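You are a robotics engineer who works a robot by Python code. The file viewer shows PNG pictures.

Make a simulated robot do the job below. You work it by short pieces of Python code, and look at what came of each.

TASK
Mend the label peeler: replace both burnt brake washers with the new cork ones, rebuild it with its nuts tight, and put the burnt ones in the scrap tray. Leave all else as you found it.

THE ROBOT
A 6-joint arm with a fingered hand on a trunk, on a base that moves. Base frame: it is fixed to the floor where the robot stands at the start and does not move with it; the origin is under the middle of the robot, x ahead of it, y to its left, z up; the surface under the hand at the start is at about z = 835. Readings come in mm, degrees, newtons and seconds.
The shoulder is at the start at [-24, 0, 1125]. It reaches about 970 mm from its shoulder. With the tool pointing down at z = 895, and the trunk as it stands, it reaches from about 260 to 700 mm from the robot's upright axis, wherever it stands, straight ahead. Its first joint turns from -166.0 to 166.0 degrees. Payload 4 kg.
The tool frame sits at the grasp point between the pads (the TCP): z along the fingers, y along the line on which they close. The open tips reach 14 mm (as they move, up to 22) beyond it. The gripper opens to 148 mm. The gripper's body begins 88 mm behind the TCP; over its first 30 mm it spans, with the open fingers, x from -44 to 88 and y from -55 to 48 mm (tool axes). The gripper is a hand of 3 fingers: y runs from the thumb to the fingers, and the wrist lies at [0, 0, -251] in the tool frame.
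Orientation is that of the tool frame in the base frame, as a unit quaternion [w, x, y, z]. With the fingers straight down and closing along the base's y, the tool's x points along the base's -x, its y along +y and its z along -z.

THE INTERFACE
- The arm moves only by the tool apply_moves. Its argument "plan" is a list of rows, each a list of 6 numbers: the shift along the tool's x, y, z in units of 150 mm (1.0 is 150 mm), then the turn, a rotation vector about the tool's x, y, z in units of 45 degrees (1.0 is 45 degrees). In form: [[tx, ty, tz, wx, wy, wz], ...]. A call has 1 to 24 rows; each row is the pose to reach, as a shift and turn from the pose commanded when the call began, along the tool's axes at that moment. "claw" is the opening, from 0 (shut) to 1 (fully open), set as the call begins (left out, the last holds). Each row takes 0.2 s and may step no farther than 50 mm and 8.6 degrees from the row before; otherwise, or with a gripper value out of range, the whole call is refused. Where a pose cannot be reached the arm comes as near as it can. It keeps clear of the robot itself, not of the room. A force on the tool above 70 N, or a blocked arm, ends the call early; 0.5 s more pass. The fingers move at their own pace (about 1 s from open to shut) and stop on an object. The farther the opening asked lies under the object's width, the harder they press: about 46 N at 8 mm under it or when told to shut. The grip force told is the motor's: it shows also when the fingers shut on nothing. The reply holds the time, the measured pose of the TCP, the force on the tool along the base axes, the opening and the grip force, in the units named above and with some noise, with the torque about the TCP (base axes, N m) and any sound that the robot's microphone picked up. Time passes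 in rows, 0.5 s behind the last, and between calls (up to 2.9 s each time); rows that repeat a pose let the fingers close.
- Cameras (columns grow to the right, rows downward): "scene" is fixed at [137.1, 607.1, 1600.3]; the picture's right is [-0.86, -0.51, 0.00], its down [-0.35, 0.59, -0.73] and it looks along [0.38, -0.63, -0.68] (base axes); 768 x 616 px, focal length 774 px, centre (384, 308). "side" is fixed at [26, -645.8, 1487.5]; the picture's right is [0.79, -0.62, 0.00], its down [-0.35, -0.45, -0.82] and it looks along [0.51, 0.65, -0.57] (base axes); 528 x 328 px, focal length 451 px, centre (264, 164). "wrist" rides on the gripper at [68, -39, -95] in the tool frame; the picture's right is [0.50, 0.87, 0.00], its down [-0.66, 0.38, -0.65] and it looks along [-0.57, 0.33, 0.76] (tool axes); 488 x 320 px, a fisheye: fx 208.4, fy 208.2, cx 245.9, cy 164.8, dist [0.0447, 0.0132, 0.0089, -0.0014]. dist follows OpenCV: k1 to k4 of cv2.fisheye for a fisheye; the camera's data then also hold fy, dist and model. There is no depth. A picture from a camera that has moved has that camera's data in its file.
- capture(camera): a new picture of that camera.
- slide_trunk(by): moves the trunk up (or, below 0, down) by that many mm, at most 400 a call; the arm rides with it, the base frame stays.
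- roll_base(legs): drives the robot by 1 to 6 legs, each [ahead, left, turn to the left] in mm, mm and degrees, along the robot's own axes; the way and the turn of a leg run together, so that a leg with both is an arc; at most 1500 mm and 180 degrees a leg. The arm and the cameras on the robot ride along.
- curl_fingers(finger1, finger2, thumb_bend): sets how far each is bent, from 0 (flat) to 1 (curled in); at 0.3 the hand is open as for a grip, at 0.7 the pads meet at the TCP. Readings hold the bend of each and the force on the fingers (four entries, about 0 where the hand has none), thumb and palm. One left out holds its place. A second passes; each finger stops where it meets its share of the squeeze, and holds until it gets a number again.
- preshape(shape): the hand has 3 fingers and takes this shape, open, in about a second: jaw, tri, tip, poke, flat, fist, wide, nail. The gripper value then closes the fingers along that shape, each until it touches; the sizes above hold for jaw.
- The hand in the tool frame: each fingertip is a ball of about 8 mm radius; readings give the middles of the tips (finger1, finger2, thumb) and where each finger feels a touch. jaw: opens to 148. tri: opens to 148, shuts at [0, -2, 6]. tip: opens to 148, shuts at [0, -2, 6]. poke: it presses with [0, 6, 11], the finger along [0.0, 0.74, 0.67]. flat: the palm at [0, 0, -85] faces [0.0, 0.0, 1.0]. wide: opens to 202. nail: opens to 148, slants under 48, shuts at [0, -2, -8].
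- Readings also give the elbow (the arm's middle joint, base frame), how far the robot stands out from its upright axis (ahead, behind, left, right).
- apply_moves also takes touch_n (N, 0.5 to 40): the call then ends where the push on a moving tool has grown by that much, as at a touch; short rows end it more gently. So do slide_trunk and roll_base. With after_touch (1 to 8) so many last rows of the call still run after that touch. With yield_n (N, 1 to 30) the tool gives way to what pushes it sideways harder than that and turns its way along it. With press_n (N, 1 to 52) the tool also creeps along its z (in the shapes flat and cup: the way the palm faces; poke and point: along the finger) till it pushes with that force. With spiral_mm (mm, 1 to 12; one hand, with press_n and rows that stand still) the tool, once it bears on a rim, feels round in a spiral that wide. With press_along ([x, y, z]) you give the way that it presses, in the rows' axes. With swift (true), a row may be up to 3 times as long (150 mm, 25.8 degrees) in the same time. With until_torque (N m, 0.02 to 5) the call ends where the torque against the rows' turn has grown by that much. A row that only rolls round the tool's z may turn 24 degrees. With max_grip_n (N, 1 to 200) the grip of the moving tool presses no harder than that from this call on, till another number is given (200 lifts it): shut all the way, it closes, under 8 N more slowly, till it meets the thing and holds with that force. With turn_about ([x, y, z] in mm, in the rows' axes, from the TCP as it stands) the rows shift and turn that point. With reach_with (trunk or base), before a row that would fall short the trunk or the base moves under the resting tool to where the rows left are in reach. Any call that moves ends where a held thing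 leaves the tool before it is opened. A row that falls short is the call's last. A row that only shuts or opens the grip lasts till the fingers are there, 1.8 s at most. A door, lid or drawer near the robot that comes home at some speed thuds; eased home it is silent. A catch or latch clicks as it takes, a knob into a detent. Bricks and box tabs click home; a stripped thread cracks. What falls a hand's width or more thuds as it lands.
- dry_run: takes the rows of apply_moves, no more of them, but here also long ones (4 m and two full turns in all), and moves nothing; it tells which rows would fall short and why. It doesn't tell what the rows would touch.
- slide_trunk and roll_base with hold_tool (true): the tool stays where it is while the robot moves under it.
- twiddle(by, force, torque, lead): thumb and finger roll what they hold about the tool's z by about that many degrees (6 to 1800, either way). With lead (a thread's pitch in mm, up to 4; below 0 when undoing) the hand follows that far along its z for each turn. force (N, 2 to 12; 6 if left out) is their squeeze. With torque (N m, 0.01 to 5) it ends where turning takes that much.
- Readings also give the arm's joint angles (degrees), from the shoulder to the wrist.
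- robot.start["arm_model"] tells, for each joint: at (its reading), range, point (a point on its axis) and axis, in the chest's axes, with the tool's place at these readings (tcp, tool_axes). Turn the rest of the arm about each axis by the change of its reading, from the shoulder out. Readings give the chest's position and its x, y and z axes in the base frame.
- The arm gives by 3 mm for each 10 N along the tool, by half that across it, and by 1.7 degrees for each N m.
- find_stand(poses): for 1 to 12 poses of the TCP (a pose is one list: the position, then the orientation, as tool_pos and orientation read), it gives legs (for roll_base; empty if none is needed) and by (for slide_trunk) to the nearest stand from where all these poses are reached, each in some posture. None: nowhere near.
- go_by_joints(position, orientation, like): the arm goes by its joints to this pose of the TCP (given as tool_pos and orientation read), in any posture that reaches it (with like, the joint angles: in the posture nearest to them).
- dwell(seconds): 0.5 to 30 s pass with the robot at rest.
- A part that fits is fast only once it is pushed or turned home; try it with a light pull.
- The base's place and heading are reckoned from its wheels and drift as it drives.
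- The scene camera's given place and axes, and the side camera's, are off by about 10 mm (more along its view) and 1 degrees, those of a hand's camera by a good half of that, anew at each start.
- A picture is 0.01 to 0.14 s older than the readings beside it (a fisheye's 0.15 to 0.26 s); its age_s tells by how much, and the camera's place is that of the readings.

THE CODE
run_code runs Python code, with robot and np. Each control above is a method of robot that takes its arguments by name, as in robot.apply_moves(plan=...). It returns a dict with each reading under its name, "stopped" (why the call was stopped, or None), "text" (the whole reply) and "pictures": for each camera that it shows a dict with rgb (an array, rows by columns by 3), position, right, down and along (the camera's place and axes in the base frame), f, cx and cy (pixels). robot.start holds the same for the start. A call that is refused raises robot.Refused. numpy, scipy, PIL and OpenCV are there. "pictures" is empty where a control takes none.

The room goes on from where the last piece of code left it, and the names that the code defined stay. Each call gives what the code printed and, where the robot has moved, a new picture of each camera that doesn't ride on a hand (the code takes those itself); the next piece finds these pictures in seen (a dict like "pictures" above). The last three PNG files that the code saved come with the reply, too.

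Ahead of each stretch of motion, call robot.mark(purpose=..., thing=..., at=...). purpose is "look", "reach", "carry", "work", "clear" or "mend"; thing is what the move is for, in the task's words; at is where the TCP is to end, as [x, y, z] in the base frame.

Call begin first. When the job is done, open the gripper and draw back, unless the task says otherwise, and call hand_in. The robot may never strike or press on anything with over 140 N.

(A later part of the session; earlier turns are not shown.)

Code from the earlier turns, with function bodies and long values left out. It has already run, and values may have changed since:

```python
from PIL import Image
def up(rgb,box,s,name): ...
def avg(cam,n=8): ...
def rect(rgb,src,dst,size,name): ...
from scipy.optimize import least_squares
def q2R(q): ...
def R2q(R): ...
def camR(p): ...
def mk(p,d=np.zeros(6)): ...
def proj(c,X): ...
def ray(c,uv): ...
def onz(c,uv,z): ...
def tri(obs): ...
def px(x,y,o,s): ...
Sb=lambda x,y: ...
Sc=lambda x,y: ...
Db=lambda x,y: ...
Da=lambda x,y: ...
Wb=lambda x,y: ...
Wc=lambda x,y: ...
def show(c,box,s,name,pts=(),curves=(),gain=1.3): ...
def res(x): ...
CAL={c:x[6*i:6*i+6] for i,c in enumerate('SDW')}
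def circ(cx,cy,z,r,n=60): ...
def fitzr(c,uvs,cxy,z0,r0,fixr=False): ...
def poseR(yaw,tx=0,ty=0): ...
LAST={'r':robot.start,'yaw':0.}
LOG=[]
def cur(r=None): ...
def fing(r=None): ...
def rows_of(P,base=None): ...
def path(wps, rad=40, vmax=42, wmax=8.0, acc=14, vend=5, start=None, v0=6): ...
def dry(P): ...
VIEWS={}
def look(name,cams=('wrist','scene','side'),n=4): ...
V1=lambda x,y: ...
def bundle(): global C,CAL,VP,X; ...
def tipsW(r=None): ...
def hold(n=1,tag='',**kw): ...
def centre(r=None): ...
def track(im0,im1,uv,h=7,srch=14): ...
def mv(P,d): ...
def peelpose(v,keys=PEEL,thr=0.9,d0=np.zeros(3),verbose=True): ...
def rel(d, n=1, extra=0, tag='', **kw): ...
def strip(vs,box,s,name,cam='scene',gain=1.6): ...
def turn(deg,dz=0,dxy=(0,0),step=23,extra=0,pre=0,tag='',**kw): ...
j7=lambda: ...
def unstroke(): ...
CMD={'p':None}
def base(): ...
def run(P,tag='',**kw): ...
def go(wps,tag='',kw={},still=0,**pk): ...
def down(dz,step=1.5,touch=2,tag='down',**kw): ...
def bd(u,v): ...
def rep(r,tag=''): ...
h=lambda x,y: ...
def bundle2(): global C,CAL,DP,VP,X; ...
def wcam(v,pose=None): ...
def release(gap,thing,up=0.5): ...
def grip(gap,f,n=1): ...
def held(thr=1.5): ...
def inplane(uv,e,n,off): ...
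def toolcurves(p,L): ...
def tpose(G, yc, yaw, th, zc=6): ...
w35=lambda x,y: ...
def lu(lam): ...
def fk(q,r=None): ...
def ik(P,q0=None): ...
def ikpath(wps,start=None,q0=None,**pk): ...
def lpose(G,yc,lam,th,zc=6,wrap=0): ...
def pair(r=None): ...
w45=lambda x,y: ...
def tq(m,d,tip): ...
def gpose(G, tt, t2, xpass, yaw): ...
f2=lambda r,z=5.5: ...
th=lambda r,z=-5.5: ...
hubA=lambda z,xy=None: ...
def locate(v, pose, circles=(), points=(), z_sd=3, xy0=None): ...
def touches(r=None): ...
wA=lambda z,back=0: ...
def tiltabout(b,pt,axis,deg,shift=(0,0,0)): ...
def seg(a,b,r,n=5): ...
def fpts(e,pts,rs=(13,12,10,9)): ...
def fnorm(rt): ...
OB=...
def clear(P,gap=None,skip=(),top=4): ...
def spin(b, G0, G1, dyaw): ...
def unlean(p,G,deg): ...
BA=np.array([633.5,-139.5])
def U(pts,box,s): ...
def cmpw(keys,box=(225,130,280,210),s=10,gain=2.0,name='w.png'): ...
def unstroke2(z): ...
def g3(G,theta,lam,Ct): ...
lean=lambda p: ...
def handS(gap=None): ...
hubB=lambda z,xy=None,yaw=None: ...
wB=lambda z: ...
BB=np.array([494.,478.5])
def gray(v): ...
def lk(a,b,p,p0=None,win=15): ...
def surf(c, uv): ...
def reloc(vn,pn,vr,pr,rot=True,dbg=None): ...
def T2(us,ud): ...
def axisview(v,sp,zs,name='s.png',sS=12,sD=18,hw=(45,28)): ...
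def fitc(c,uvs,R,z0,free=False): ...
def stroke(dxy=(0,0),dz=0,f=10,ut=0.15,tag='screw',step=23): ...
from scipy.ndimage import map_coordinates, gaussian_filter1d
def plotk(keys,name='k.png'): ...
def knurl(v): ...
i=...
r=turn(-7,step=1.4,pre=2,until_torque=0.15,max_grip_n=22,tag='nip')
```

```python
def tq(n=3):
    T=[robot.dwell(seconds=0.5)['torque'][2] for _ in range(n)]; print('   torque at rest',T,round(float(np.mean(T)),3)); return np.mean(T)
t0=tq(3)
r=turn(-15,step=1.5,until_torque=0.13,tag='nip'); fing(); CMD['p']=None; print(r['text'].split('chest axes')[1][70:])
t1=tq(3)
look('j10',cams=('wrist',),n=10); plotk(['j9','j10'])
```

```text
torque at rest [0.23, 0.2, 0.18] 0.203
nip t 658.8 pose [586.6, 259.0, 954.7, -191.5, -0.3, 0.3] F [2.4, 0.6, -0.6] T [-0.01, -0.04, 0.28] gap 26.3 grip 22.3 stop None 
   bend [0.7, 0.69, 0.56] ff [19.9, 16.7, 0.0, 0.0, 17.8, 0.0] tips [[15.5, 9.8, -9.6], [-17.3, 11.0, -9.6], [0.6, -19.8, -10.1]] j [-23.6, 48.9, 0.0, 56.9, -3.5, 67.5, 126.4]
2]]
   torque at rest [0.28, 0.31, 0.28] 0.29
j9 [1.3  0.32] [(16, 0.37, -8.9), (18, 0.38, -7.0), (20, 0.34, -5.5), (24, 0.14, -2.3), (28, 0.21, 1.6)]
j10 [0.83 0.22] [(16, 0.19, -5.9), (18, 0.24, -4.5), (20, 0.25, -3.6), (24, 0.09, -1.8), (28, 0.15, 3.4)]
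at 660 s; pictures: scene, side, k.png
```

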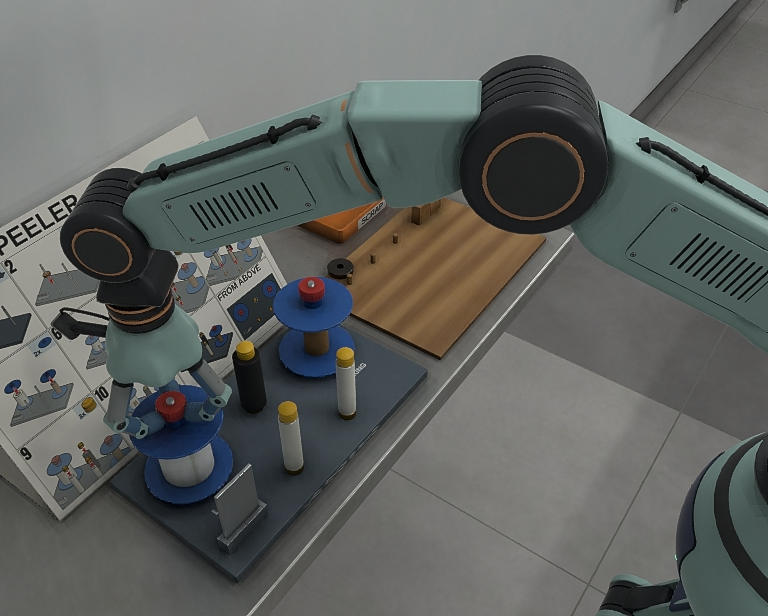

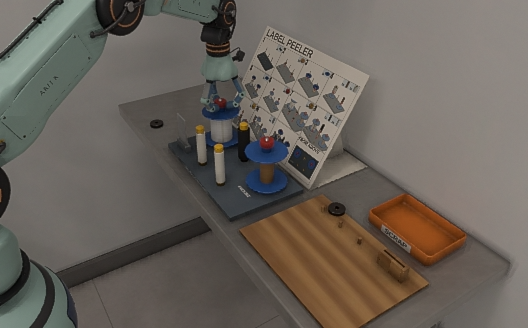

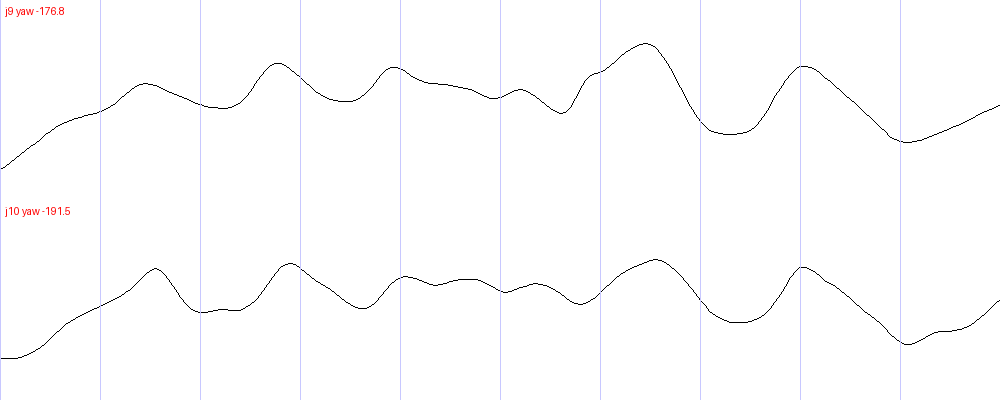

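```python
for k in ['n0','n1','n2','n3','n4','n5','n6','j2','j3','j4','j5','j6','j7','j8','j9','j10','v5','v6','v7','v8','v9','v10','v11','v12','v13']:
    vv=VIEWS[k]; print(k,vv['r']['clock'],cur(vv['r']).round(1).tolist(),vv['r']['finger_gap'],[c for c in vv if c!='r'])
cmpw(['n1','n2','n3','n4'],box=(215,120,290,215),s=6,gain=1.8)
cmpw(['v5','v6','v7','v8','v10','v11'],box=(220,110,285,190),s=5,gain=1.8,name='s.png')
```

```text
n0 214.5 [588.0, 258.4, 992.5, -232.0, -0.2, 0.5] 41.9 ['wrist', 'scene', 'side']
n1 215.8 [584.2, 262.5, 954.2, -232.0, -0.2, 0.5] 41.9 ['wrist', 'scene', 'side']
n2 217.3 [585.7, 260.1, 957.1, -232.1, -0.1, 0.3] 25.2 ['wrist', 'scene', 'side']
n3 221.7 [584.7, 259.0, 960.4, 100.3, -0.3, 0.2] 21.4 ['wrist', 'scene', 'side']
n4 239.7 [585.0, 259.6, 962.0, 101.0, -0.5, -0.0] 25.1 ['wrist', 'scene', 'side']
n5 248.9 [584.1, 261.1, 963.5, 101.0, -0.4, 0.0] 26.2 ['wrist', 'scene', 'side']
n6 258.7 [583.5, 261.7, 966.4, 101.1, -0.3, 0.1] 25.6 ['wrist', 'scene', 'side']
j2 607.0 [587.0, 260.6, 962.6, 12.2, 0.1, 0.2] 28.9 ['wrist']
j3 609.9 [586.7, 260.6, 962.1, -231.8, 0.0, 0.0] 28.0 ['wrist']
j4 619.6 [585.3, 258.5, 961.7, -231.5, -0.1, 0.0] 28.1 ['wrist']
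j5 628.7 [585.2, 258.2, 958.7, -231.8, 0.0, 0.0] 26.8 ['wrist']
j6 637.8 [586.4, 259.0, 957.6, -231.2, 0.4, 0.2] 27.7 ['wrist']
j7 647.6 [586.8, 259.4, 954.8, -154.1, -0.1, -0.0] 27.0 ['wrist']
j8 651.3 [586.8, 259.2, 954.9, -169.8, -0.1, 0.1] 26.7 ['wrist', 'scene', 'side']
j9 653.7 [587.0, 259.2, 954.9, -176.8, -0.3, 0.2] 25.9 ['wrist']
j10 658.8 [586.6, 259.0, 954.7, -191.5, -0.3, 0.3] 26.3 ['wrist']
v5 16.4 [559.1, 31.0, 968.4, -245.0, 0.1, -0.2] 85.6 ['wrist', 'scene', 'side']
v6 18.5 [561.3, 30.9, 969.9, -244.9, 0.2, -0.1] 27.2 ['wrist', 'scene', 'side']
v7 20.7 [558.9, 30.9, 970.7, -237.0, -0.1, 0.2] 24.1 ['wrist', 'scene', 'side']
v8 22.7 [562.3, 30.3, 969.5, -177.1, -0.1, -0.0] 23.1 ['wrist', 'scene', 'side']
v9 24.4 [562.3, 30.1, 969.1, -177.1, -0.1, -0.1] 23.8 ['wrist', 'scene', 'side']
v10 27.0 [563.5, 30.6, 970.4, -157.2, 0.0, 0.0] 21.1 ['wrist', 'scene', 'side']
v11 30.3 [562.5, 31.1, 969.2, 77.9, 0.2, 0.5] 20.4 ['wrist', 'scene', 'side']
v12 70.4 [563.6, 31.3, 972.5, -102.8, -0.3, -0.1] 28.8 ['wrist', 'scene', 'side']
v13 77.6 [560.9, 31.1, 971.9, 79.9, -0.2, -0.1] 26.1 ['wrist', 'scene', 'side']
at 660 s; pictures: w.png, s.png
```

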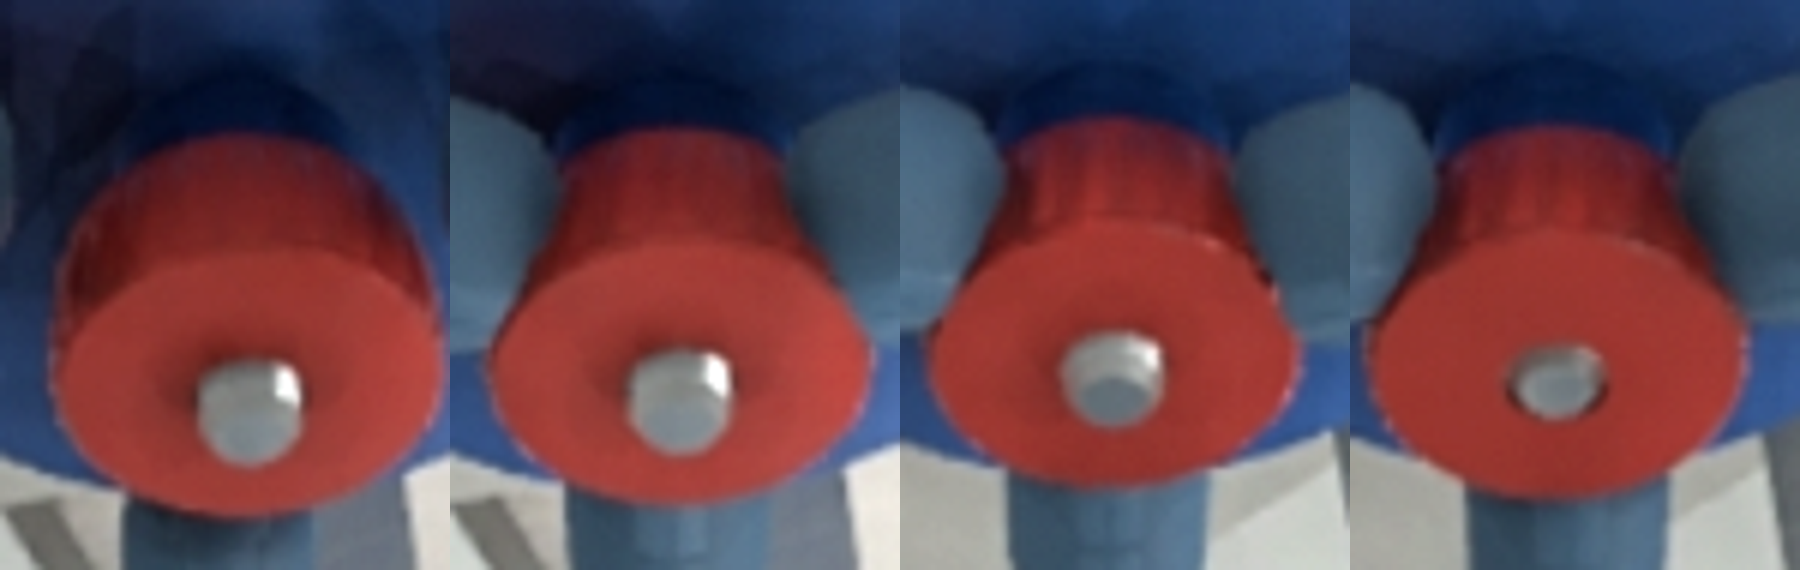

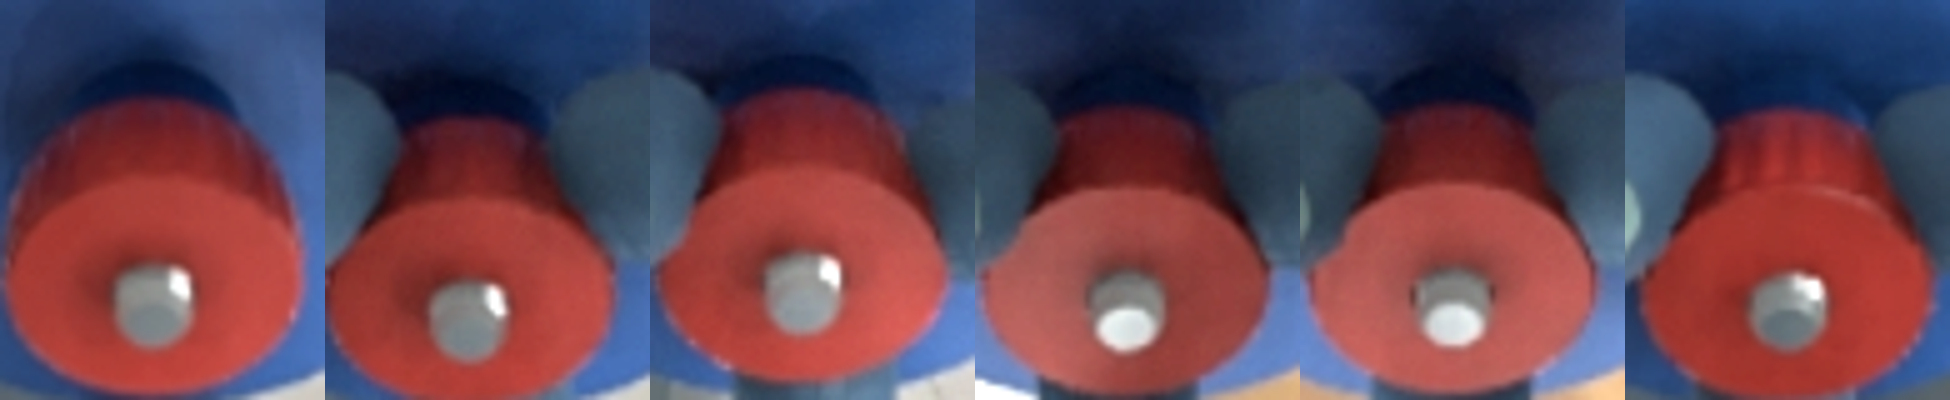

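```python
def standout(v,z0=17,dbg=False):
    c=wcam(v,[0,0,0,0,0,0]); im=v['wrist']['rgb'].astype(float)
    lin=(im/255)**2.2
    q=(im[...,0]-im[...,2])/(im.sum(2)+20)   # redness
    red=q>0.15; sub=red[140:222,212:295]; ys,xs=np.nonzero(sub); xm=212.5+(xs.min()+xs.max())/2; yb=141+ys.max()
    def f0(d):
        u=proj(c,circ(d[0],d[1],z0,15.8,360)); return [(u[:,0].min()+u[:,0].max())/2-xm,u[:,1].max()-yb]
    d=least_squares(f0,[0.1,0.1]).x; d=np.r_[d,z0]
    ch=im[...,0]-0.5*(im[...,1]+im[...,2])
    def edge(u0,n,L=3.0):
        t=np.linspace(-L,L,61); P=u0[None]+t[:,None]*n[None]; p=map_coordinates(ch,[P[:,1]-0.5,P[:,0]-0.5],order=1)
        a,b=p[:8].mean(),p[-8:].mean(); fr=np.clip((p-b)/(a-b),-0.2,1.2); return u0+n*(fr.mean()*2*L-L)
    def arc(cx,cy,z,R,az):
        a=np.radians(az); Pw=np.c_[cx+R*np.cos(a),cy+R*np.sin(a),np.full(len(a),z)]; u=proj(c,Pw)
        Pw2=np.c_[cx+R*np.cos(a+.01),cy+R*np.sin(a+.01),np.full(len(a),z)]; tg=proj(c,Pw2)-u; n=np.c_[tg[:,1],-tg[:,0]]; n/=np.linalg.norm(n,axis=1)[:,None]
        return u,n
    az=np.arange(30-85,30+86,5.)
    for it in range(3):
        u,n=arc(*d,15.8,az); E=np.array([edge(a,b) for a,b in zip(u,n)])
        d=least_squares(lambda x:((arc(*x,15.8,az)[0]-E)*n).sum(1),d,loss='soft_l1',f_scale=0.2).x
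    az2=np.arange(30-40,30+41,8.); h=4.
    for it in range(4):
        u,n=arc(d[0],d[1],d[2]+h,3.3,az2); E=np.array([edge(a,b,2.6) for a,b in zip(u,n)])
        h=least_squares(lambda x:((arc(d[0],d[1],d[2]+x[0],3.3,az2)[0]-E)*n).sum(1),[h]).x[0]
    az3=np.arange(210-35,210+36,7.); g=0.
    for it in range(4):
        u,n=arc(d[0],d[1],d[2]+g,4.3,az3); E=np.array([edge(a,b,2.6) for a,b in zip(u,n)])
        g=least_squares(lambda x:((arc(d[0],d[1],d[2]+x[0],4.3,az3)[0]-E)*n).sum(1),[g]).x[0]
    return d.round(2),round(h,3),round(g,3),round(h-g,3)
for k,ang in [('n1','orig'),('n2','orig'),('n3',-332),('n4',-996),('j4',-664-255),('j5',-332-255),('j6',-255),('j7',0),('j8',14),('j9',21),('j10',35),
              ('h12',-664-157),('h13',-332-157),('h14',-157),('h15',0),('h16',1),('h17',15),('h18',15)]:
    print(k,ang,standout(VIEWS[k]))
for k in ('v5','v6','v7','v8','v10','v11'): print(k,standout(VIEWS[k],z0=4))
```

```text
n1 orig (array([-1.04,  1.9 , 15.75]), np.float64(4.475), np.float64(-0.022), np.float64(4.497))
n2 orig (array([-0.24,  0.63, 14.33]), np.float64(4.658), np.float64(0.097), np.float64(4.56))
n3 -332 (array([ 0.63, -0.4 , 12.07]), np.float64(3.717), np.float64(0.184), np.float64(3.532))
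n4 -996 (array([ 2.13, -0.25, 12.28]), np.float64(1.391), np.float64(0.085), np.float64(1.306))
j4 -919 (array([ 3.03,  1.42, 13.67]), np.float64(1.642), np.float64(-0.048), np.float64(1.689))
j5 -587 (array([ 2.32,  0.65, 14.46]), np.float64(2.724), np.float64(-0.15), np.float64(2.875))
j6 -255 (array([ 1.61,  0.81, 15.53]), np.float64(4.038), np.float64(0.122), np.float64(3.915))
j7 0 (array([ 2.59,  1.18, 16.5 ]), np.float64(4.831), np.float64(-0.025), np.float64(4.855))
j8 14 (array([25.22, 18.13,  2.94]), np.float64(2.087), np.float64(0.934), np.float64(1.153))
j9 21 (array([-7.28, -3.16, 25.31]), np.float64(4.858), np.float64(1.639), np.float64(3.219))
j10 35 (array([ 2.5 ,  1.12, 16.84]), np.float64(4.924), np.float64(0.233), np.float64(4.691))
h12 -821 (array([ 1.  ,  1.82, 14.24]), np.float64(1.956), np.float64(-0.113), np.float64(2.069))
h13 -489 (array([ 1.47,  1.89, 15.38]), np.float64(3.22), np.float64(-0.052), np.float64(3.272))
h14 -157 (array([ 1.07,  1.06, 16.46]), np.float64(4.497), np.float64(0.207), np.float64(4.29))
h15 0 (array([ 1.2 ,  0.61, 15.95]), np.float64(4.836), np.float64(0.101), np.float64(4.736))
h16 1 (array([13.98,  5.46, 14.65]), np.float64(0.823), np.float64(-0.21), np.float64(1.033))
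h17 15 (array([ 8.99,  2.65, 19.59]), np.float64(1.337), np.float64(0.544), np.float64(0.793))
h18 15 (array([33.15, 17.3 ,  2.08]), np.float64(2.705), np.float64(0.386), np.float64(2.319))
v5 (array([-0.56, -0.9 ,  3.93]), np.float64(4.698), np.float64(0.188), np.float64(4.51))
v6 (array([3.14, 0.2 , 2.3 ]), np.float64(4.633), np.float64(-0.014), np.float64(4.647))
v7 (array([-0.14, -0.66,  1.37]), np.float64(4.766), np.float64(0.12), np.float64(4.646))
v8 (array([10.38, 10.95,  9.35]), np.float64(3.29), np.float64(-1.914), np.float64(5.204))
v10 (array([38.42, 25.66, -5.75]), np.float64(6.206), np.float64(3.251), np.float64(2.955))
v11 (array([ 38.51,  22.69, -19.1 ]), np.float64(4.151), np.float64(0.227), np.float64(3.923))
at 660 s; pictures: none, as the robot has not moved
```

```python
print([ (r_['clock'],{k:v for k,v in r_.items() if 'sound' in k or 'heard' in k}) for r_ in LOG if any('sound' in k or 'heard' in k for k in r_)])
OB.pop('nutB'); OB['nutBs']=(585.3,260.5,16,975)
S=mk(VIEWS['i5']['scene'],CAL['S']); D=mk(VIEWS['i5']['side'],CAL['D'])
S2=mk(VIEWS['i1']['scene'],CAL['S'])
a=show(D,(135,105,180,140),16,None,curves=[circ(BB[0],BB[1],845,20,30)])
TR=np.array([(669,-200),(779,-207),(766,-371),(654,-363)],float)
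rim=np.vstack([np.c_[np.linspace(TR[i],TR[(i+1)%4],24),np.full(24,866)] for i in range(4)])
b_=show(S2,(275,150,410,295),5,None,curves=[rim,circ(BA[0],BA[1],853,20,30)])
c_=show(D,(310,185,480,275),6,None,curves=[rim,circ(BA[0],BA[1],853,20,30)])
o=Image.new('RGB',(1720,1120)); o.paste(a,(0,0)); o.paste(b_,(1030,0)); o.paste(c_,(0,570)); o.save('s.png')
yb=-191.
dry([[586,259,1005,yb],[540,380,990,yb],[494,478.5,880,yb],[494,478.5,833,yb]])
for p in ([705,-245,872,yb,0,0],[705,-245,872,yb,-3,-10],[705,-245,872,yb,-5,-14],[705,-310,872,yb,-6,-14],[705,-310,872,yb,-8,-18]):
    print(p,lean(p)); dry([[586,259,1005,yb],[600,-100,1005,yb],p])
```

```text
[]
every row is in reach
fingertips at the last pose, as now bent (base frame): [[511.0, 468.0, 843.0], [477.0, 474.0, 844.0], [501.0, 500.0, 844.0]]
[705, -245, 872, -191.0, 0, 0] (0.0, 0.0)
would fall short: row 3 (row 3: the arm is stretched; short by 60.0 mm and 0.0 degrees; no clear posture reaches the last pose from here; it does with the base 100.0 mm ahead and 0.0 to the left; it does with the tool turned by [-6.0, -29.0, 0.0] degrees about the base axes; with reach_with the robot looks for a place from which the rows are in reach)
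fingertips at the last pose, as now bent (base frame): [[712.0, -259.0, 878.0], [679.0, -253.0, 879.0], [703.0, -226.0, 879.0]]
[705, -245, 872, -191.0, -3, -10] (163.3, 10.4)
every row is in reach
fingertips at the last pose, as now bent (base frame): [[710.0, -258.0, 881.0], [677.0, -252.0, 876.0], [701.0, -225.0, 879.0]]
[705, -245, 872, -191.0, -5, -14] (160.3, 14.9)
every row is in reach
fingertips at the last pose, as now bent (base frame): [[710.0, -258.0, 882.0], [677.0, -252.0, 874.0], [700.0, -225.0, 878.0]]
[705, -310, 872, -191.0, -6, -14] (156.8, 15.2)
every row is in reach
fingertips at the last pose, as now bent (base frame): [[709.0, -322.0, 882.0], [676.0, -317.0, 874.0], [700.0, -290.0, 877.0]]
[705, -310, 872, -191.0, -8, -18] (156.0, 19.7)
every row is in reach
fingertips at the last pose, as now bent (base frame): [[708.0, -322.0, 883.0], [676.0, -317.0, 873.0], [699.0, -290.0, 877.0]]
at 660 s; pictures: scene, side, s.png
```

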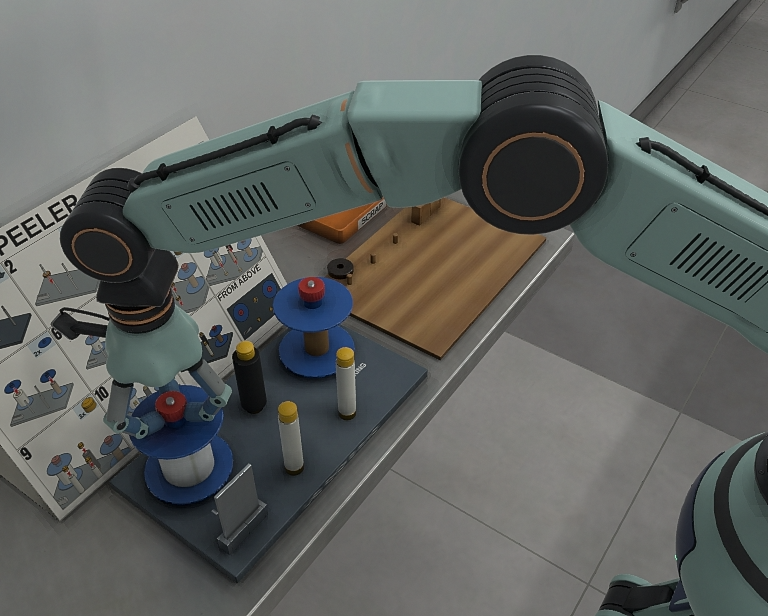

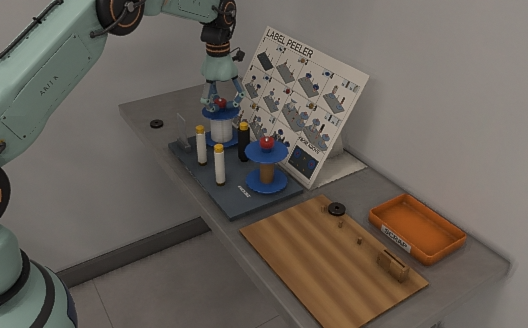

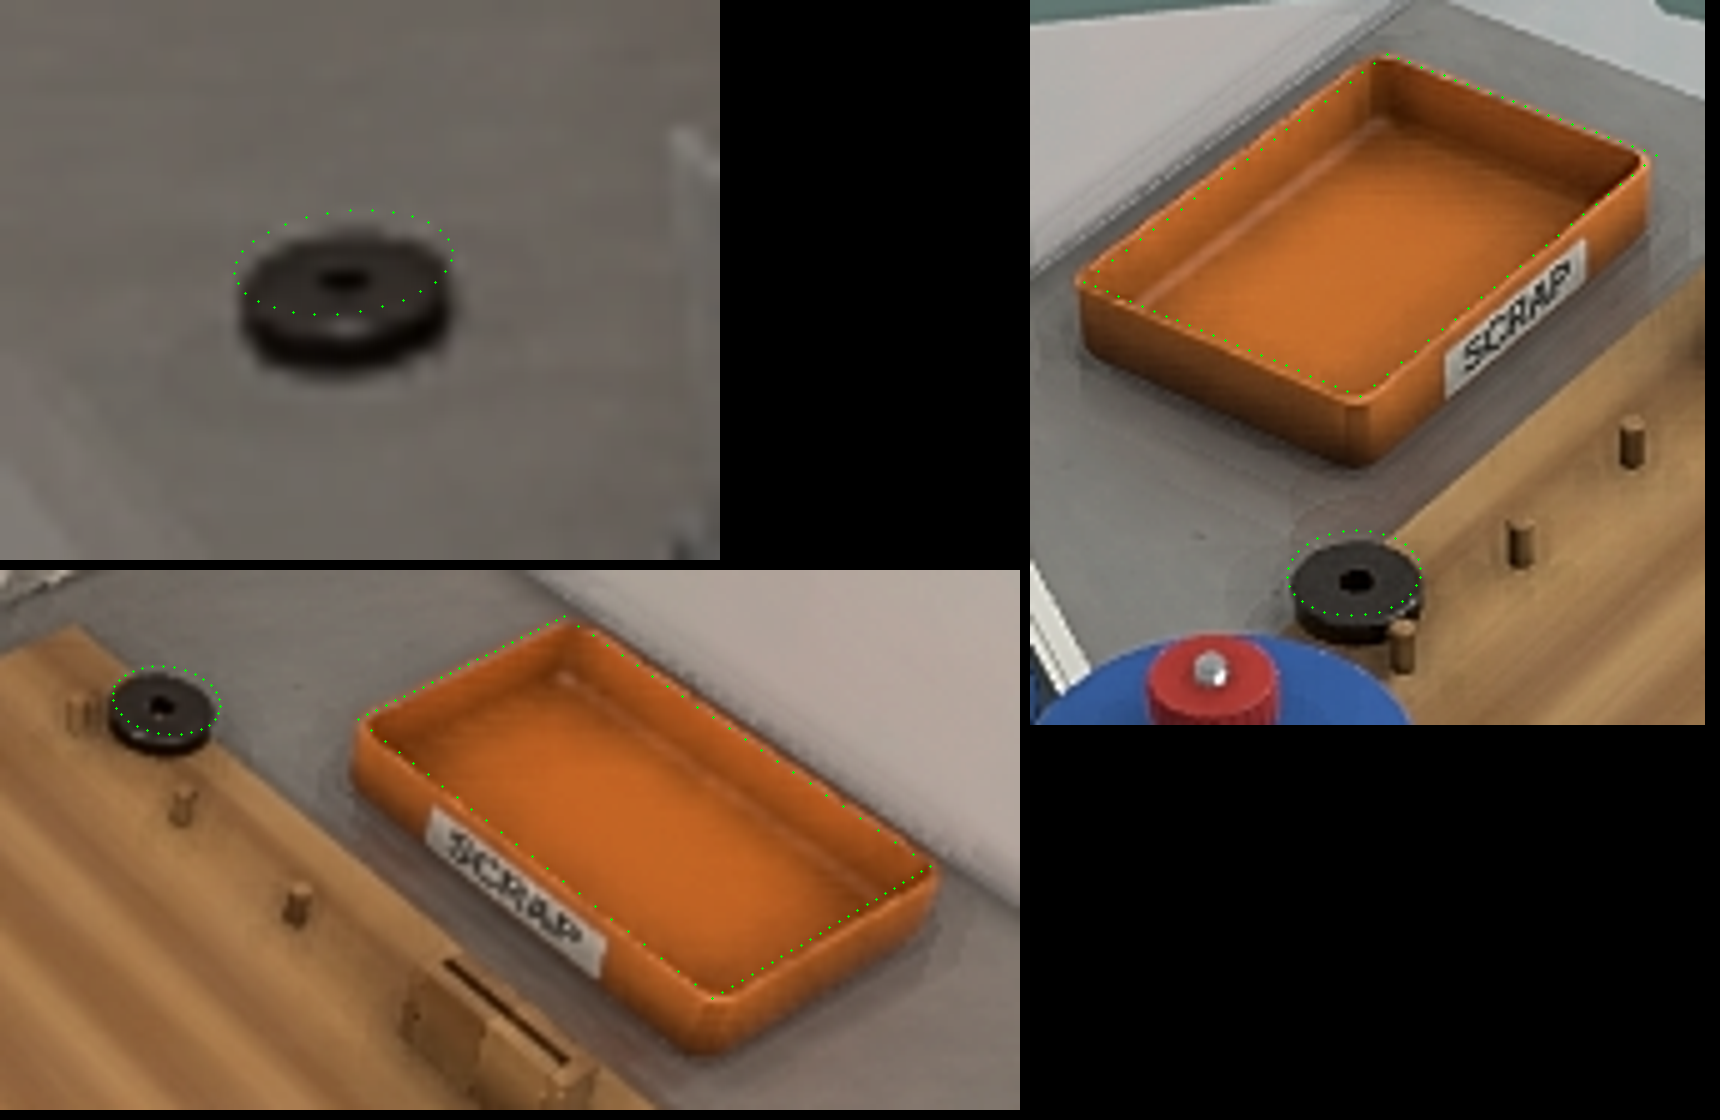

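```python
print({k for r_ in LOG for k in r_ if k not in robot.start and not k.startswith('stopped in row')})
b=cur(); robot.mark(purpose='clear',thing='nut of the labels reel',at=[b[0],b[1],1005])
r=rel([-0.4,0,0.3],claw=46/148,max_grip_n=8,tag='open')
look('j11',cams=('wrist',),n=6)
b=cur(); BB=np.array([492.8,476.5])
W=[[b[0],b[1],1003,yb],[520,420,1003,yb],[BB[0],BB[1],930,yb],[BB[0],BB[1],866,yb]]
P=path(W,start=b,rad=[20,50,30,0]); print(len(P),clear(P[2:],gap='32',skip=('burntB',)))
robot.mark(purpose='reach',thing='burnt washer',at=[BB[0],BB[1],835])
r=run(list(P)+[P[-1]],'to burnt B'); fing()
v=look('m0'); c=wcam(v,CMD['p'])
show(c,(190,80,310,200),8,'w.png',curves=[circ(BB[0],BB[1],844,20),circ(BB[0],BB[1],844,5.5,20),circ(BB[0],BB[1],834,20,40)],gain=1.8)
```

```text
{'mean force', "joints allow a turn about the tool's z of", 'fingers rolled', 'out of reach, approached as far as the arm can', 'strokes', 'touch'}
open t 661.8 pose [585.1, 259.0, 955.4, -192.1, -0.3, 0.2] F [0.1, -0.3, 0.0] T [0.03, -0.01, -0.01] gap 47.8 grip 0.1 stop None 
12 [('spB', (26.6, 14)), ('nutBs', (28.0, 14)), ('hubB', (43.1, 14)), ('reelB', (57.0, 14))]
to burnt B t 664.6 pose [494.3, 478.1, 867.5, -191.3, 0.2, 0.1] F [0.5, 0.3, -0.7] T [0.0, -0.02, -0.03] gap 47.2 grip 0.0 stop None 
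   bend [0.61, 0.61, 0.5] ff [0.0, 0.1, 0.0, 0.0, 0.0, 0.1] tips [[27.2, 15.8, -8.0], [-26.6, 15.4, -7.9], [0.1, -30.4, -8.1]] j [-42.7, 66.6, 0.0, 38.5, -5.2, 69.1, 145.6]
at 665 s; pictures: scene, side, w.png
```

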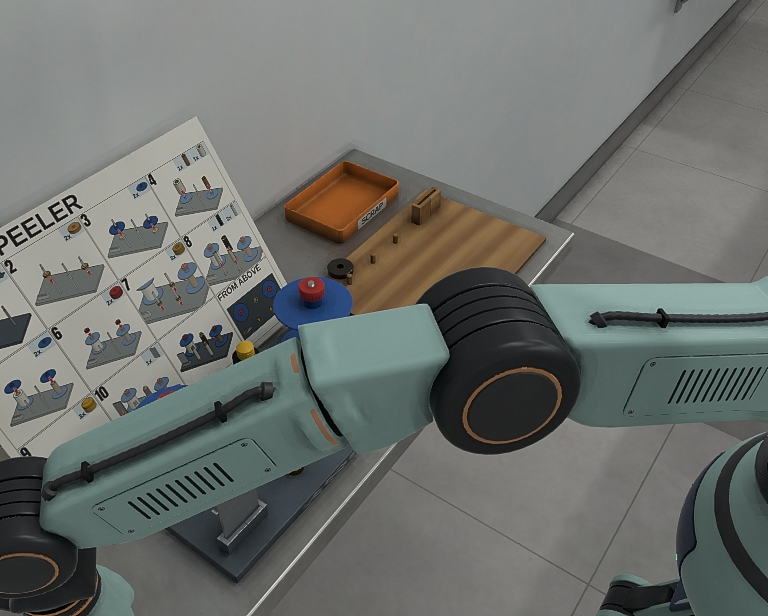

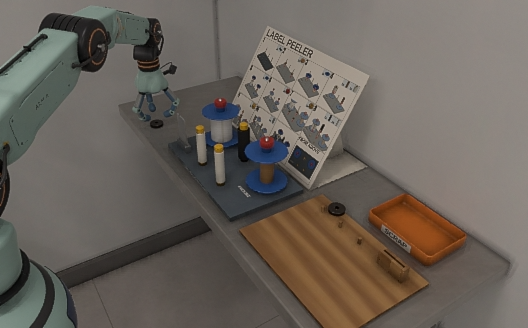

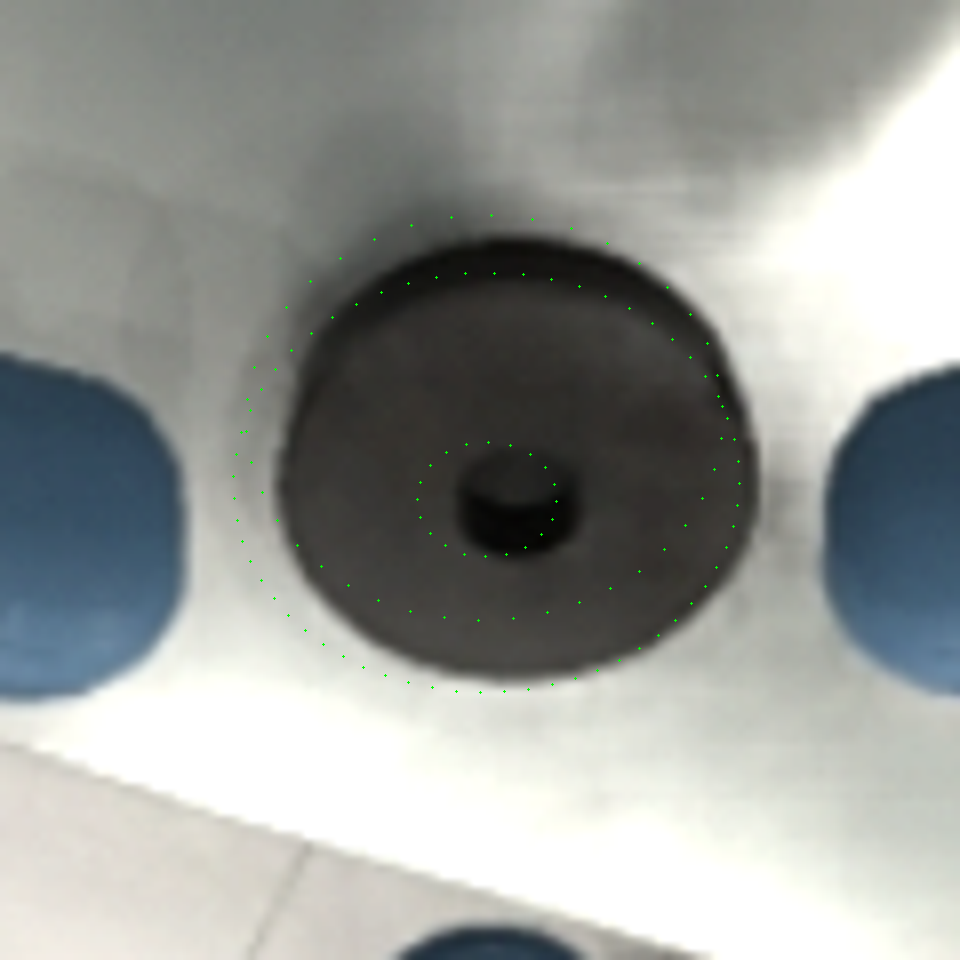

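```python
for r_ in LOG:
    if 407<r_['clock']<419: print(r_['clock'],r_['tool_pos'],r_['contact_force'],r_.get('mean force'),r_['finger_gap'],r_['finger_force'],r_['finger forces'],[t[2] for t in r_['fingertips']])
x,y=BB[0]-0.3,BB[1]-2.8
P=[[x,y,z,yb,0,0] for z in [862,857,852,847,842,839,837,835.5,834,832.5,831,829.5,828]]
r=run(P,'down',touch_n=4); fing(); touches()
look('m1',cams=('wrist',),n=3); cmpw(['m0','m1'],box=(190,100,310,230),s=5,gain=1.6)
```

```text
407.2 [574.1, -132.5, 871.7] [0.3, -0.9, 0.7] None 47.3 0.0 [0.1, 0.0, 0.0, 0.1, 0.0, 0.0] [-7.2, -9.6, -7.8]
410.0 [574.7, -130.8, 843.8] [-0.2, -0.7, 3.0] None 36.8 12.6 [7.5, 8.0, 0.0, 0.0, 7.7, 0.0] [-9.4, -9.9, -8.7]
410.5 [574.7, -130.8, 843.8] [-0.2, -0.1, 2.5] [-0.3, -0.16, 2.32] 35.8 8.4 [4.7, 5.2, 0.0, 0.1, 5.1, 0.0] [-9.4, -9.9, -8.7]
411.8 [574.2, -133.1, 863.4] [0.5, -0.4, 0.3] None 35.4 7.4 [4.1, 4.4, 0.0, 0.0, 5.1, 0.1] [-9.4, -9.1, -8.7]
413.1 [573.9, -131.5, 843.6] [1.1, 0.7, 3.0] None 35.6 8.1 [4.6, 6.4, 0.0, 0.1, 5.1, 0.0] [-9.4, -10.0, -8.7]
414.2 [574.2, -131.9, 843.7] [0.7, 0.0, -0.3] [0.29, -0.03, 1.15] 47.1 0.1 [0.0, 0.1, 0.1, 0.0, 0.0, 0.0] [-9.8, -8.7, -8.1]
415.3 [574.2, -131.6, 843.7] [-0.1, 0.2, 0.9] None 47.1 0.1 [0.5, 0.2, 0.0, 0.0, 0.1, 0.0] [-8.3, -8.1, -8.1]
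415.7 [574.3, -131.7, 843.4] [-0.8, -0.4, 4.4] None 47.4 0.0 [2.0, 1.5, 0.1, 0.1, 0.9, 0.0] [-8.8, -9.0, -8.1]
416.4 [574.2, -131.7, 843.4] [0.2, -0.1, 4.0] [-0.4, 0.15, 3.73] 36.3 2.6 [3.5, 3.6, 0.0, 0.0, 3.3, 0.1] [-7.2, -8.0, -7.4]
417.8 [574.4, -132.1, 861.6] [0.0, 0.3, -0.6] None 35.4 7.5 [4.9, 5.0, 0.0, 0.1, 5.4, 0.0] [-9.0, -9.3, -9.6]
down t 667.4 pose [493.8, 475.6, 837.1, -191.3, 0.3, -0.1] F [0.0, 0.0, 2.1] T [-0.04, 0.0, -0.02] gap 47.3 grip 0.1 stop stopped in row 11: the force on the tool changed by as much as was asked; the commanded pose now lies on the row's line, as far along as the tool got {'stopped in row 11': "the force on the tool changed by as much as was asked; the commanded pose now lies on the row's line, as far along as the tool got"}
   bend [0.62, 0.62, 0.5] ff [1.2, 0.6, 0.0, 0.0, 0.0, 0.0] tips [[27.5, 15.2, -8.9], [-26.6, 15.4, -7.9], [0.1, -30.4, -8.1]] j [-42.4, 68.5, 0.0, 39.8, -5.3, 65.9, 145.6]
    f1 touch world [512.8 457.2 836.9] rel tip [-5.  2. -9.]
    f2 touch world [470.  463.9 837.1] rel tip [ 5.3 -1.7 -7.8]
at 667 s; pictures: scene, side, w.png
```

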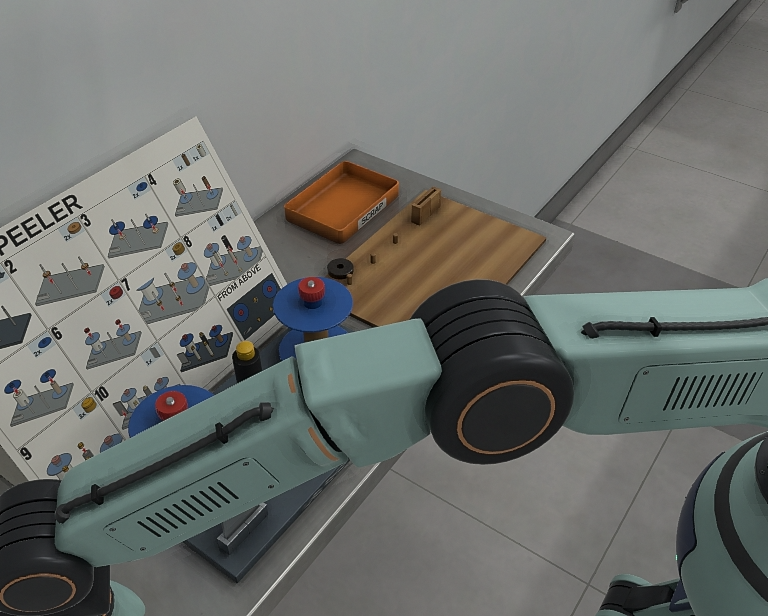

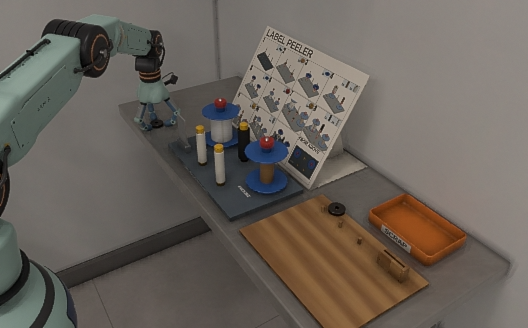

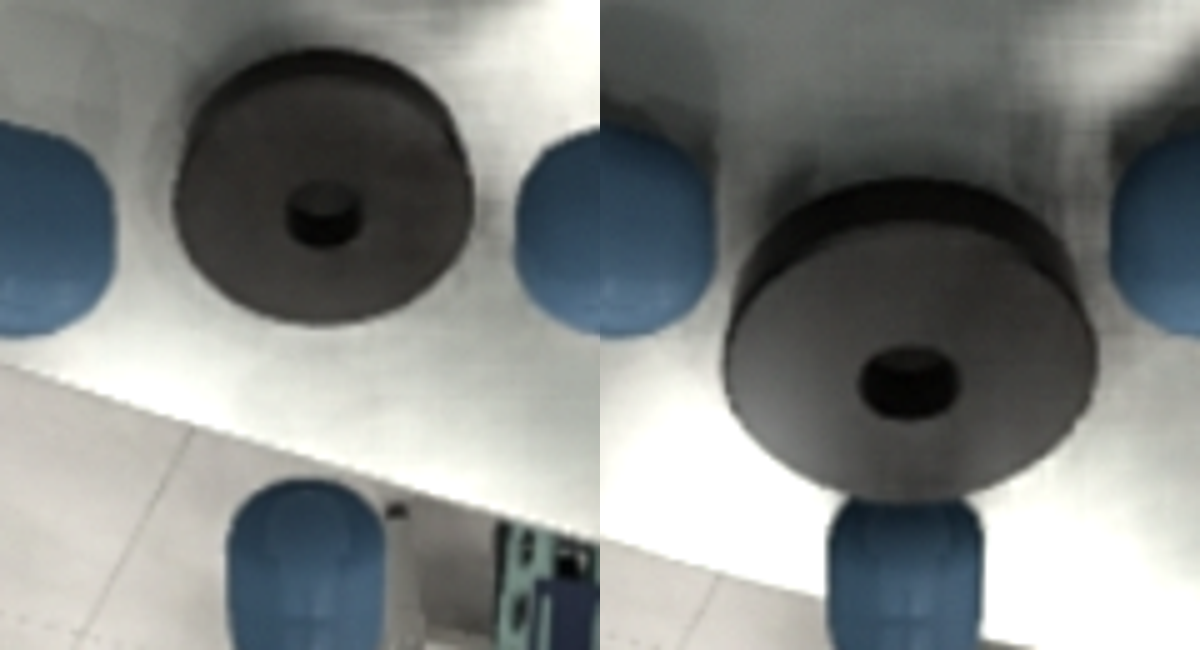

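```python
b=base(); b2=b-[0,0,0.8,0,0,0]
r=run([b2,b2,b2],'grip',claw=29/148,max_grip_n=8); fing(); touches()
if held(2.0):
    robot.mark(purpose='carry',thing='burnt washer',at=[712,-315,868])
    r=run([b+[0,0,z,0,0,0] for z in (2,7,14,21,25)],'lift'); fing(); touches(); print(centre())
look('m2',cams=('wrist',),n=3); cmpw(['m1','m2','k4'],box=(190,100,310,230),s=5,gain=1.6)
```

```text
grip t 668.8 pose [493.8, 475.1, 834.1, -191.3, 0.3, -0.0] F [0.4, 0.7, 0.3] T [0.0, 0.01, -0.01] gap 35.0 grip 8.2 stop None {'mean force': [0.22, 0.01, -0.16]}
   bend [0.67, 0.67, 0.53] ff [5.4, 5.3, 0.1, 0.0, 5.6, 0.0] tips [[20.9, 11.6, -8.6], [-20.6, 12.5, -8.4], [0.3, -25.7, -9.1]] j [-42.4, 68.5, 0.0, 39.9, -5.3, 65.8, 145.5]
    f1 touch world [509.3 465.  841.3] rel tip [-2.7  5.4 -1.3]
    f2 touch world [475.9 471.4 841. ] rel tip [ 4.8  4.6 -1.5]
    th touch world [497.5 494.4 843.6] rel tip [-1.6 -5.8  0.3]
lift t 670.2 pose [495.0, 475.9, 861.0, -191.3, 0.3, -0.0] F [0.2, -0.1, -0.1] T [-0.01, -0.04, 0.01] gap 35.2 grip 8.8 stop None 
   bend [0.67, 0.67, 0.53] ff [5.3, 5.2, 0.1, 0.0, 5.7, 0.0] tips [[20.9, 11.6, -8.6], [-20.6, 12.5, -8.4], [0.3, -25.7, -9.1]] j [-42.5, 66.1, 0.0, 40.6, -5.2, 67.5, 145.5]
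    f1 touch world [510.  465.9 868.8] rel tip [-3.2  5.5 -0.7]
    f2 touch world [477.4 471.7 867.5] rel tip [ 5.   4.1 -1.9]
    th touch world [498.8 494.5 870.3] rel tip [-1.5 -6.5  0.1]
[495.08 476.97 869.7   24.58]
at 670 s; pictures: scene, side, w.png
```

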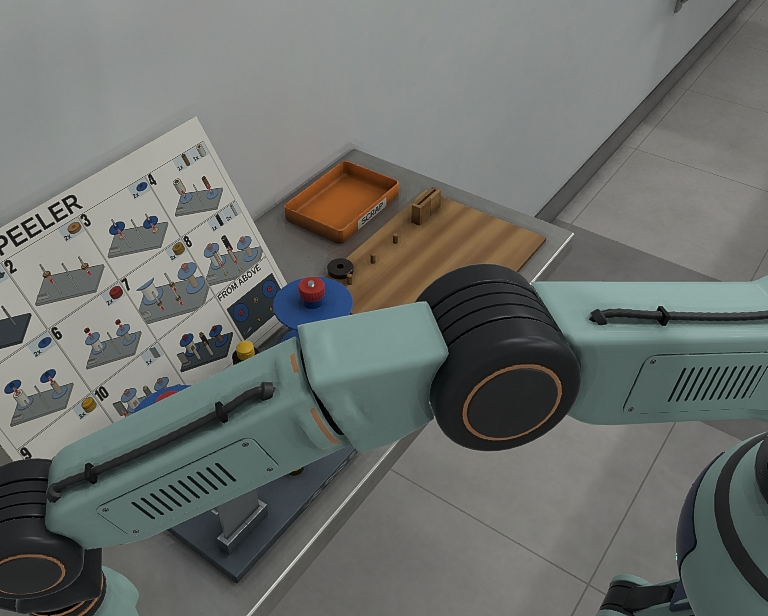

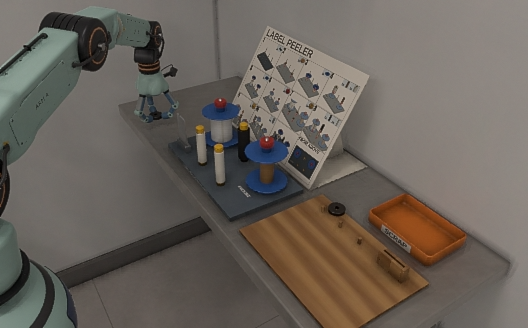

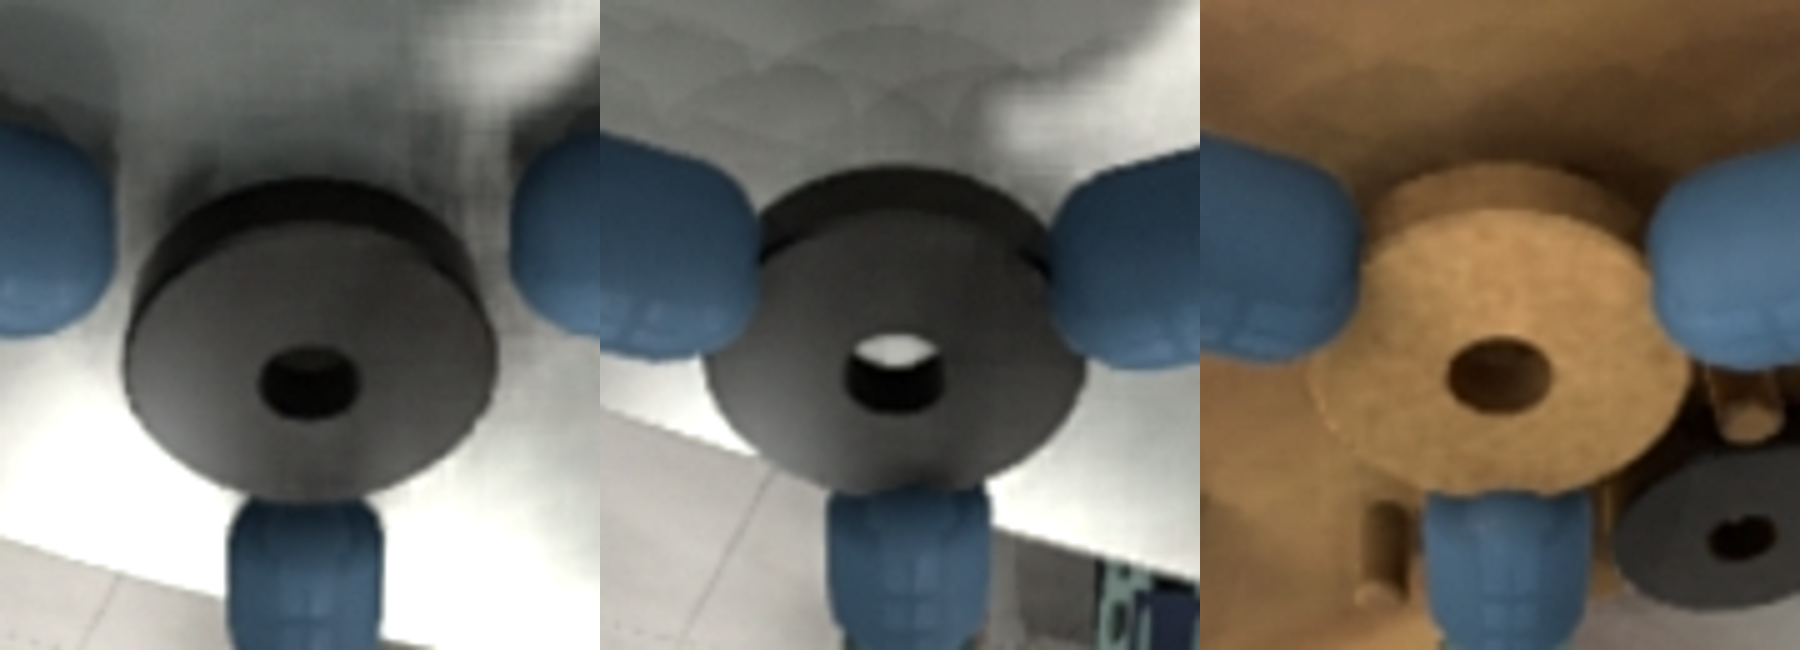

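```python
for i,p in enumerate(rim): OB['tr%d'%i]=(p[0],p[1],2,867)
OB.pop('burntB')
def best(x,y,tx,ty,yaws=(-191,),zs=np.arange(842,885,1.)):
    for y_ in yaws:
        for z in zs:
            p=np.array([x,y,z,y_,tx,ty]); Sx=handS('32'); Wp=p[:3]+Sx[:,:3]@poseR(*p[3:]).T
            low=(Wp[:,2]-Sx[:,3]).min()
            if min(clear([p],gap='32',top=1)[0][1][0],clear([p],gap='25',top=1)[0][1][0])>=7 and low>844: print((x,y,tx,ty),'yaw',y_,'z',z,'lowest',round(low,1),clear([p],gap='32',top=2)); break
for x,y in ((712,-305),(718,-300),(724,-295)):
    best(x,y,-6,-15,yaws=(-205,-191,-175,-160,-145))
for p in ([718,-300,862,yb,-6,-14],[718,-300,862,yb,-7,-17],[724,-295,862,yb,-7,-17],[718,-300,920,yb,-7,-17]):
    print(p); dry([[530,380,1005,yb],[600,-100,1005,yb],p])
```

```text
(712, -305, -6, -15) yaw -191 z 883.0 lowest 874.4 [('tr78', (7.4, 24)), ('tr77', (8.1, 24))]
(712, -305, -6, -15) yaw -175 z 878.0 lowest 872.5 [('tr76', (7.5, 24)), ('tr77', (8.2, 24))]
(712, -305, -6, -15) yaw -160 z 862.0 lowest 854.7 [('tr75', (7.0, 23)), ('tr74', (7.2, 23))]
(712, -305, -6, -15) yaw -145 z 875.0 lowest 865.3 [('tr87', (7.1, 39)), ('tr86', (7.3, 39))]
(718, -300, -6, -15) yaw -191 z 882.0 lowest 873.4 [('tr79', (7.6, 24)), ('tr78', (8.1, 24))]
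(718, -300, -6, -15) yaw -175 z 873.0 lowest 867.5 [('tr77', (7.1, 24)), ('tr76', (8.3, 24))]
(718, -300, -6, -15) yaw -160 z 857.0 lowest 849.7 [('tr38', (7.4, 9)), ('tr39', (8.3, 9))]
(718, -300, -6, -15) yaw -145 z 867.0 lowest 857.3 [('tr88', (7.3, 38)), ('tr89', (7.9, 37))]
(724, -295, -6, -15) yaw -205 z 883.0 lowest 872.4 [('tr81', (7.5, 24)), ('tr82', (8.2, 24))]
(724, -295, -6, -15) yaw -191 z 878.0 lowest 869.4 [('tr79', (7.3, 24)), ('tr80', (7.4, 24))]
(724, -295, -6, -15) yaw -175 z 865.0 lowest 859.5 [('tr77', (7.3, 23)), ('tr78', (7.3, 23))]
(724, -295, -6, -15) yaw -160 z 859.0 lowest 851.7 [('tr37', (7.4, 12)), ('tr38', (8.1, 12))]
(724, -295, -6, -15) yaw -145 z 860.0 lowest 850.3 [('tr36', (7.6, 12)), ('tr90', (7.9, 36))]
[718, -300, 862, -191.0, -6, -14]
would fall short: row 3 (row 3: the arm is stretched; short by 27.0 mm and 1.0 degrees; no clear posture reaches the last pose from here; it does with the base 100.0 mm ahead and 0.0 to the left; it does with the tool turned by [-6.0, -29.0, 2.0] degrees about the base axes; with reach_with the robot looks for a place from which the rows are in reach)
fingertips at the last pose, as now bent (base frame): [[734.0, -315.0, 876.0], [694.0, -307.0, 866.0], [721.0, -274.0, 869.0]]
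[718, -300, 862, -191.0, -7, -17]
every row is in reach
fingertips at the last pose, as now bent (base frame): [[733.0, -315.0, 877.0], [694.0, -307.0, 864.0], [721.0, -274.0, 868.0]]
[724, -295, 862, -191.0, -7, -17]
would fall short: row 3 (row 3: the arm is stretched; short by 4.0 mm and 0.0 degrees; no clear posture reaches the last pose from here; it does with the base 100.0 mm ahead and 0.0 to the left; it does with the tool turned by [-3.0, -15.0, 1.0] degrees about the base axes; with reach_with the robot looks for a place from which the rows are in reach)
fingertips at the last pose, as now bent (base frame): [[739.0, -309.0, 877.0], [700.0, -302.0, 864.0], [727.0, -269.0, 869.0]]
[718, -300, 920, -191.0, -7, -17]
every row is in reach
fingertips at the last pose, as now bent (base frame): [[733.0, -314.0, 935.0], [694.0, -307.0, 922.0], [721.0, -274.0, 926.0]]
at 670 s; pictures: scene, side
```

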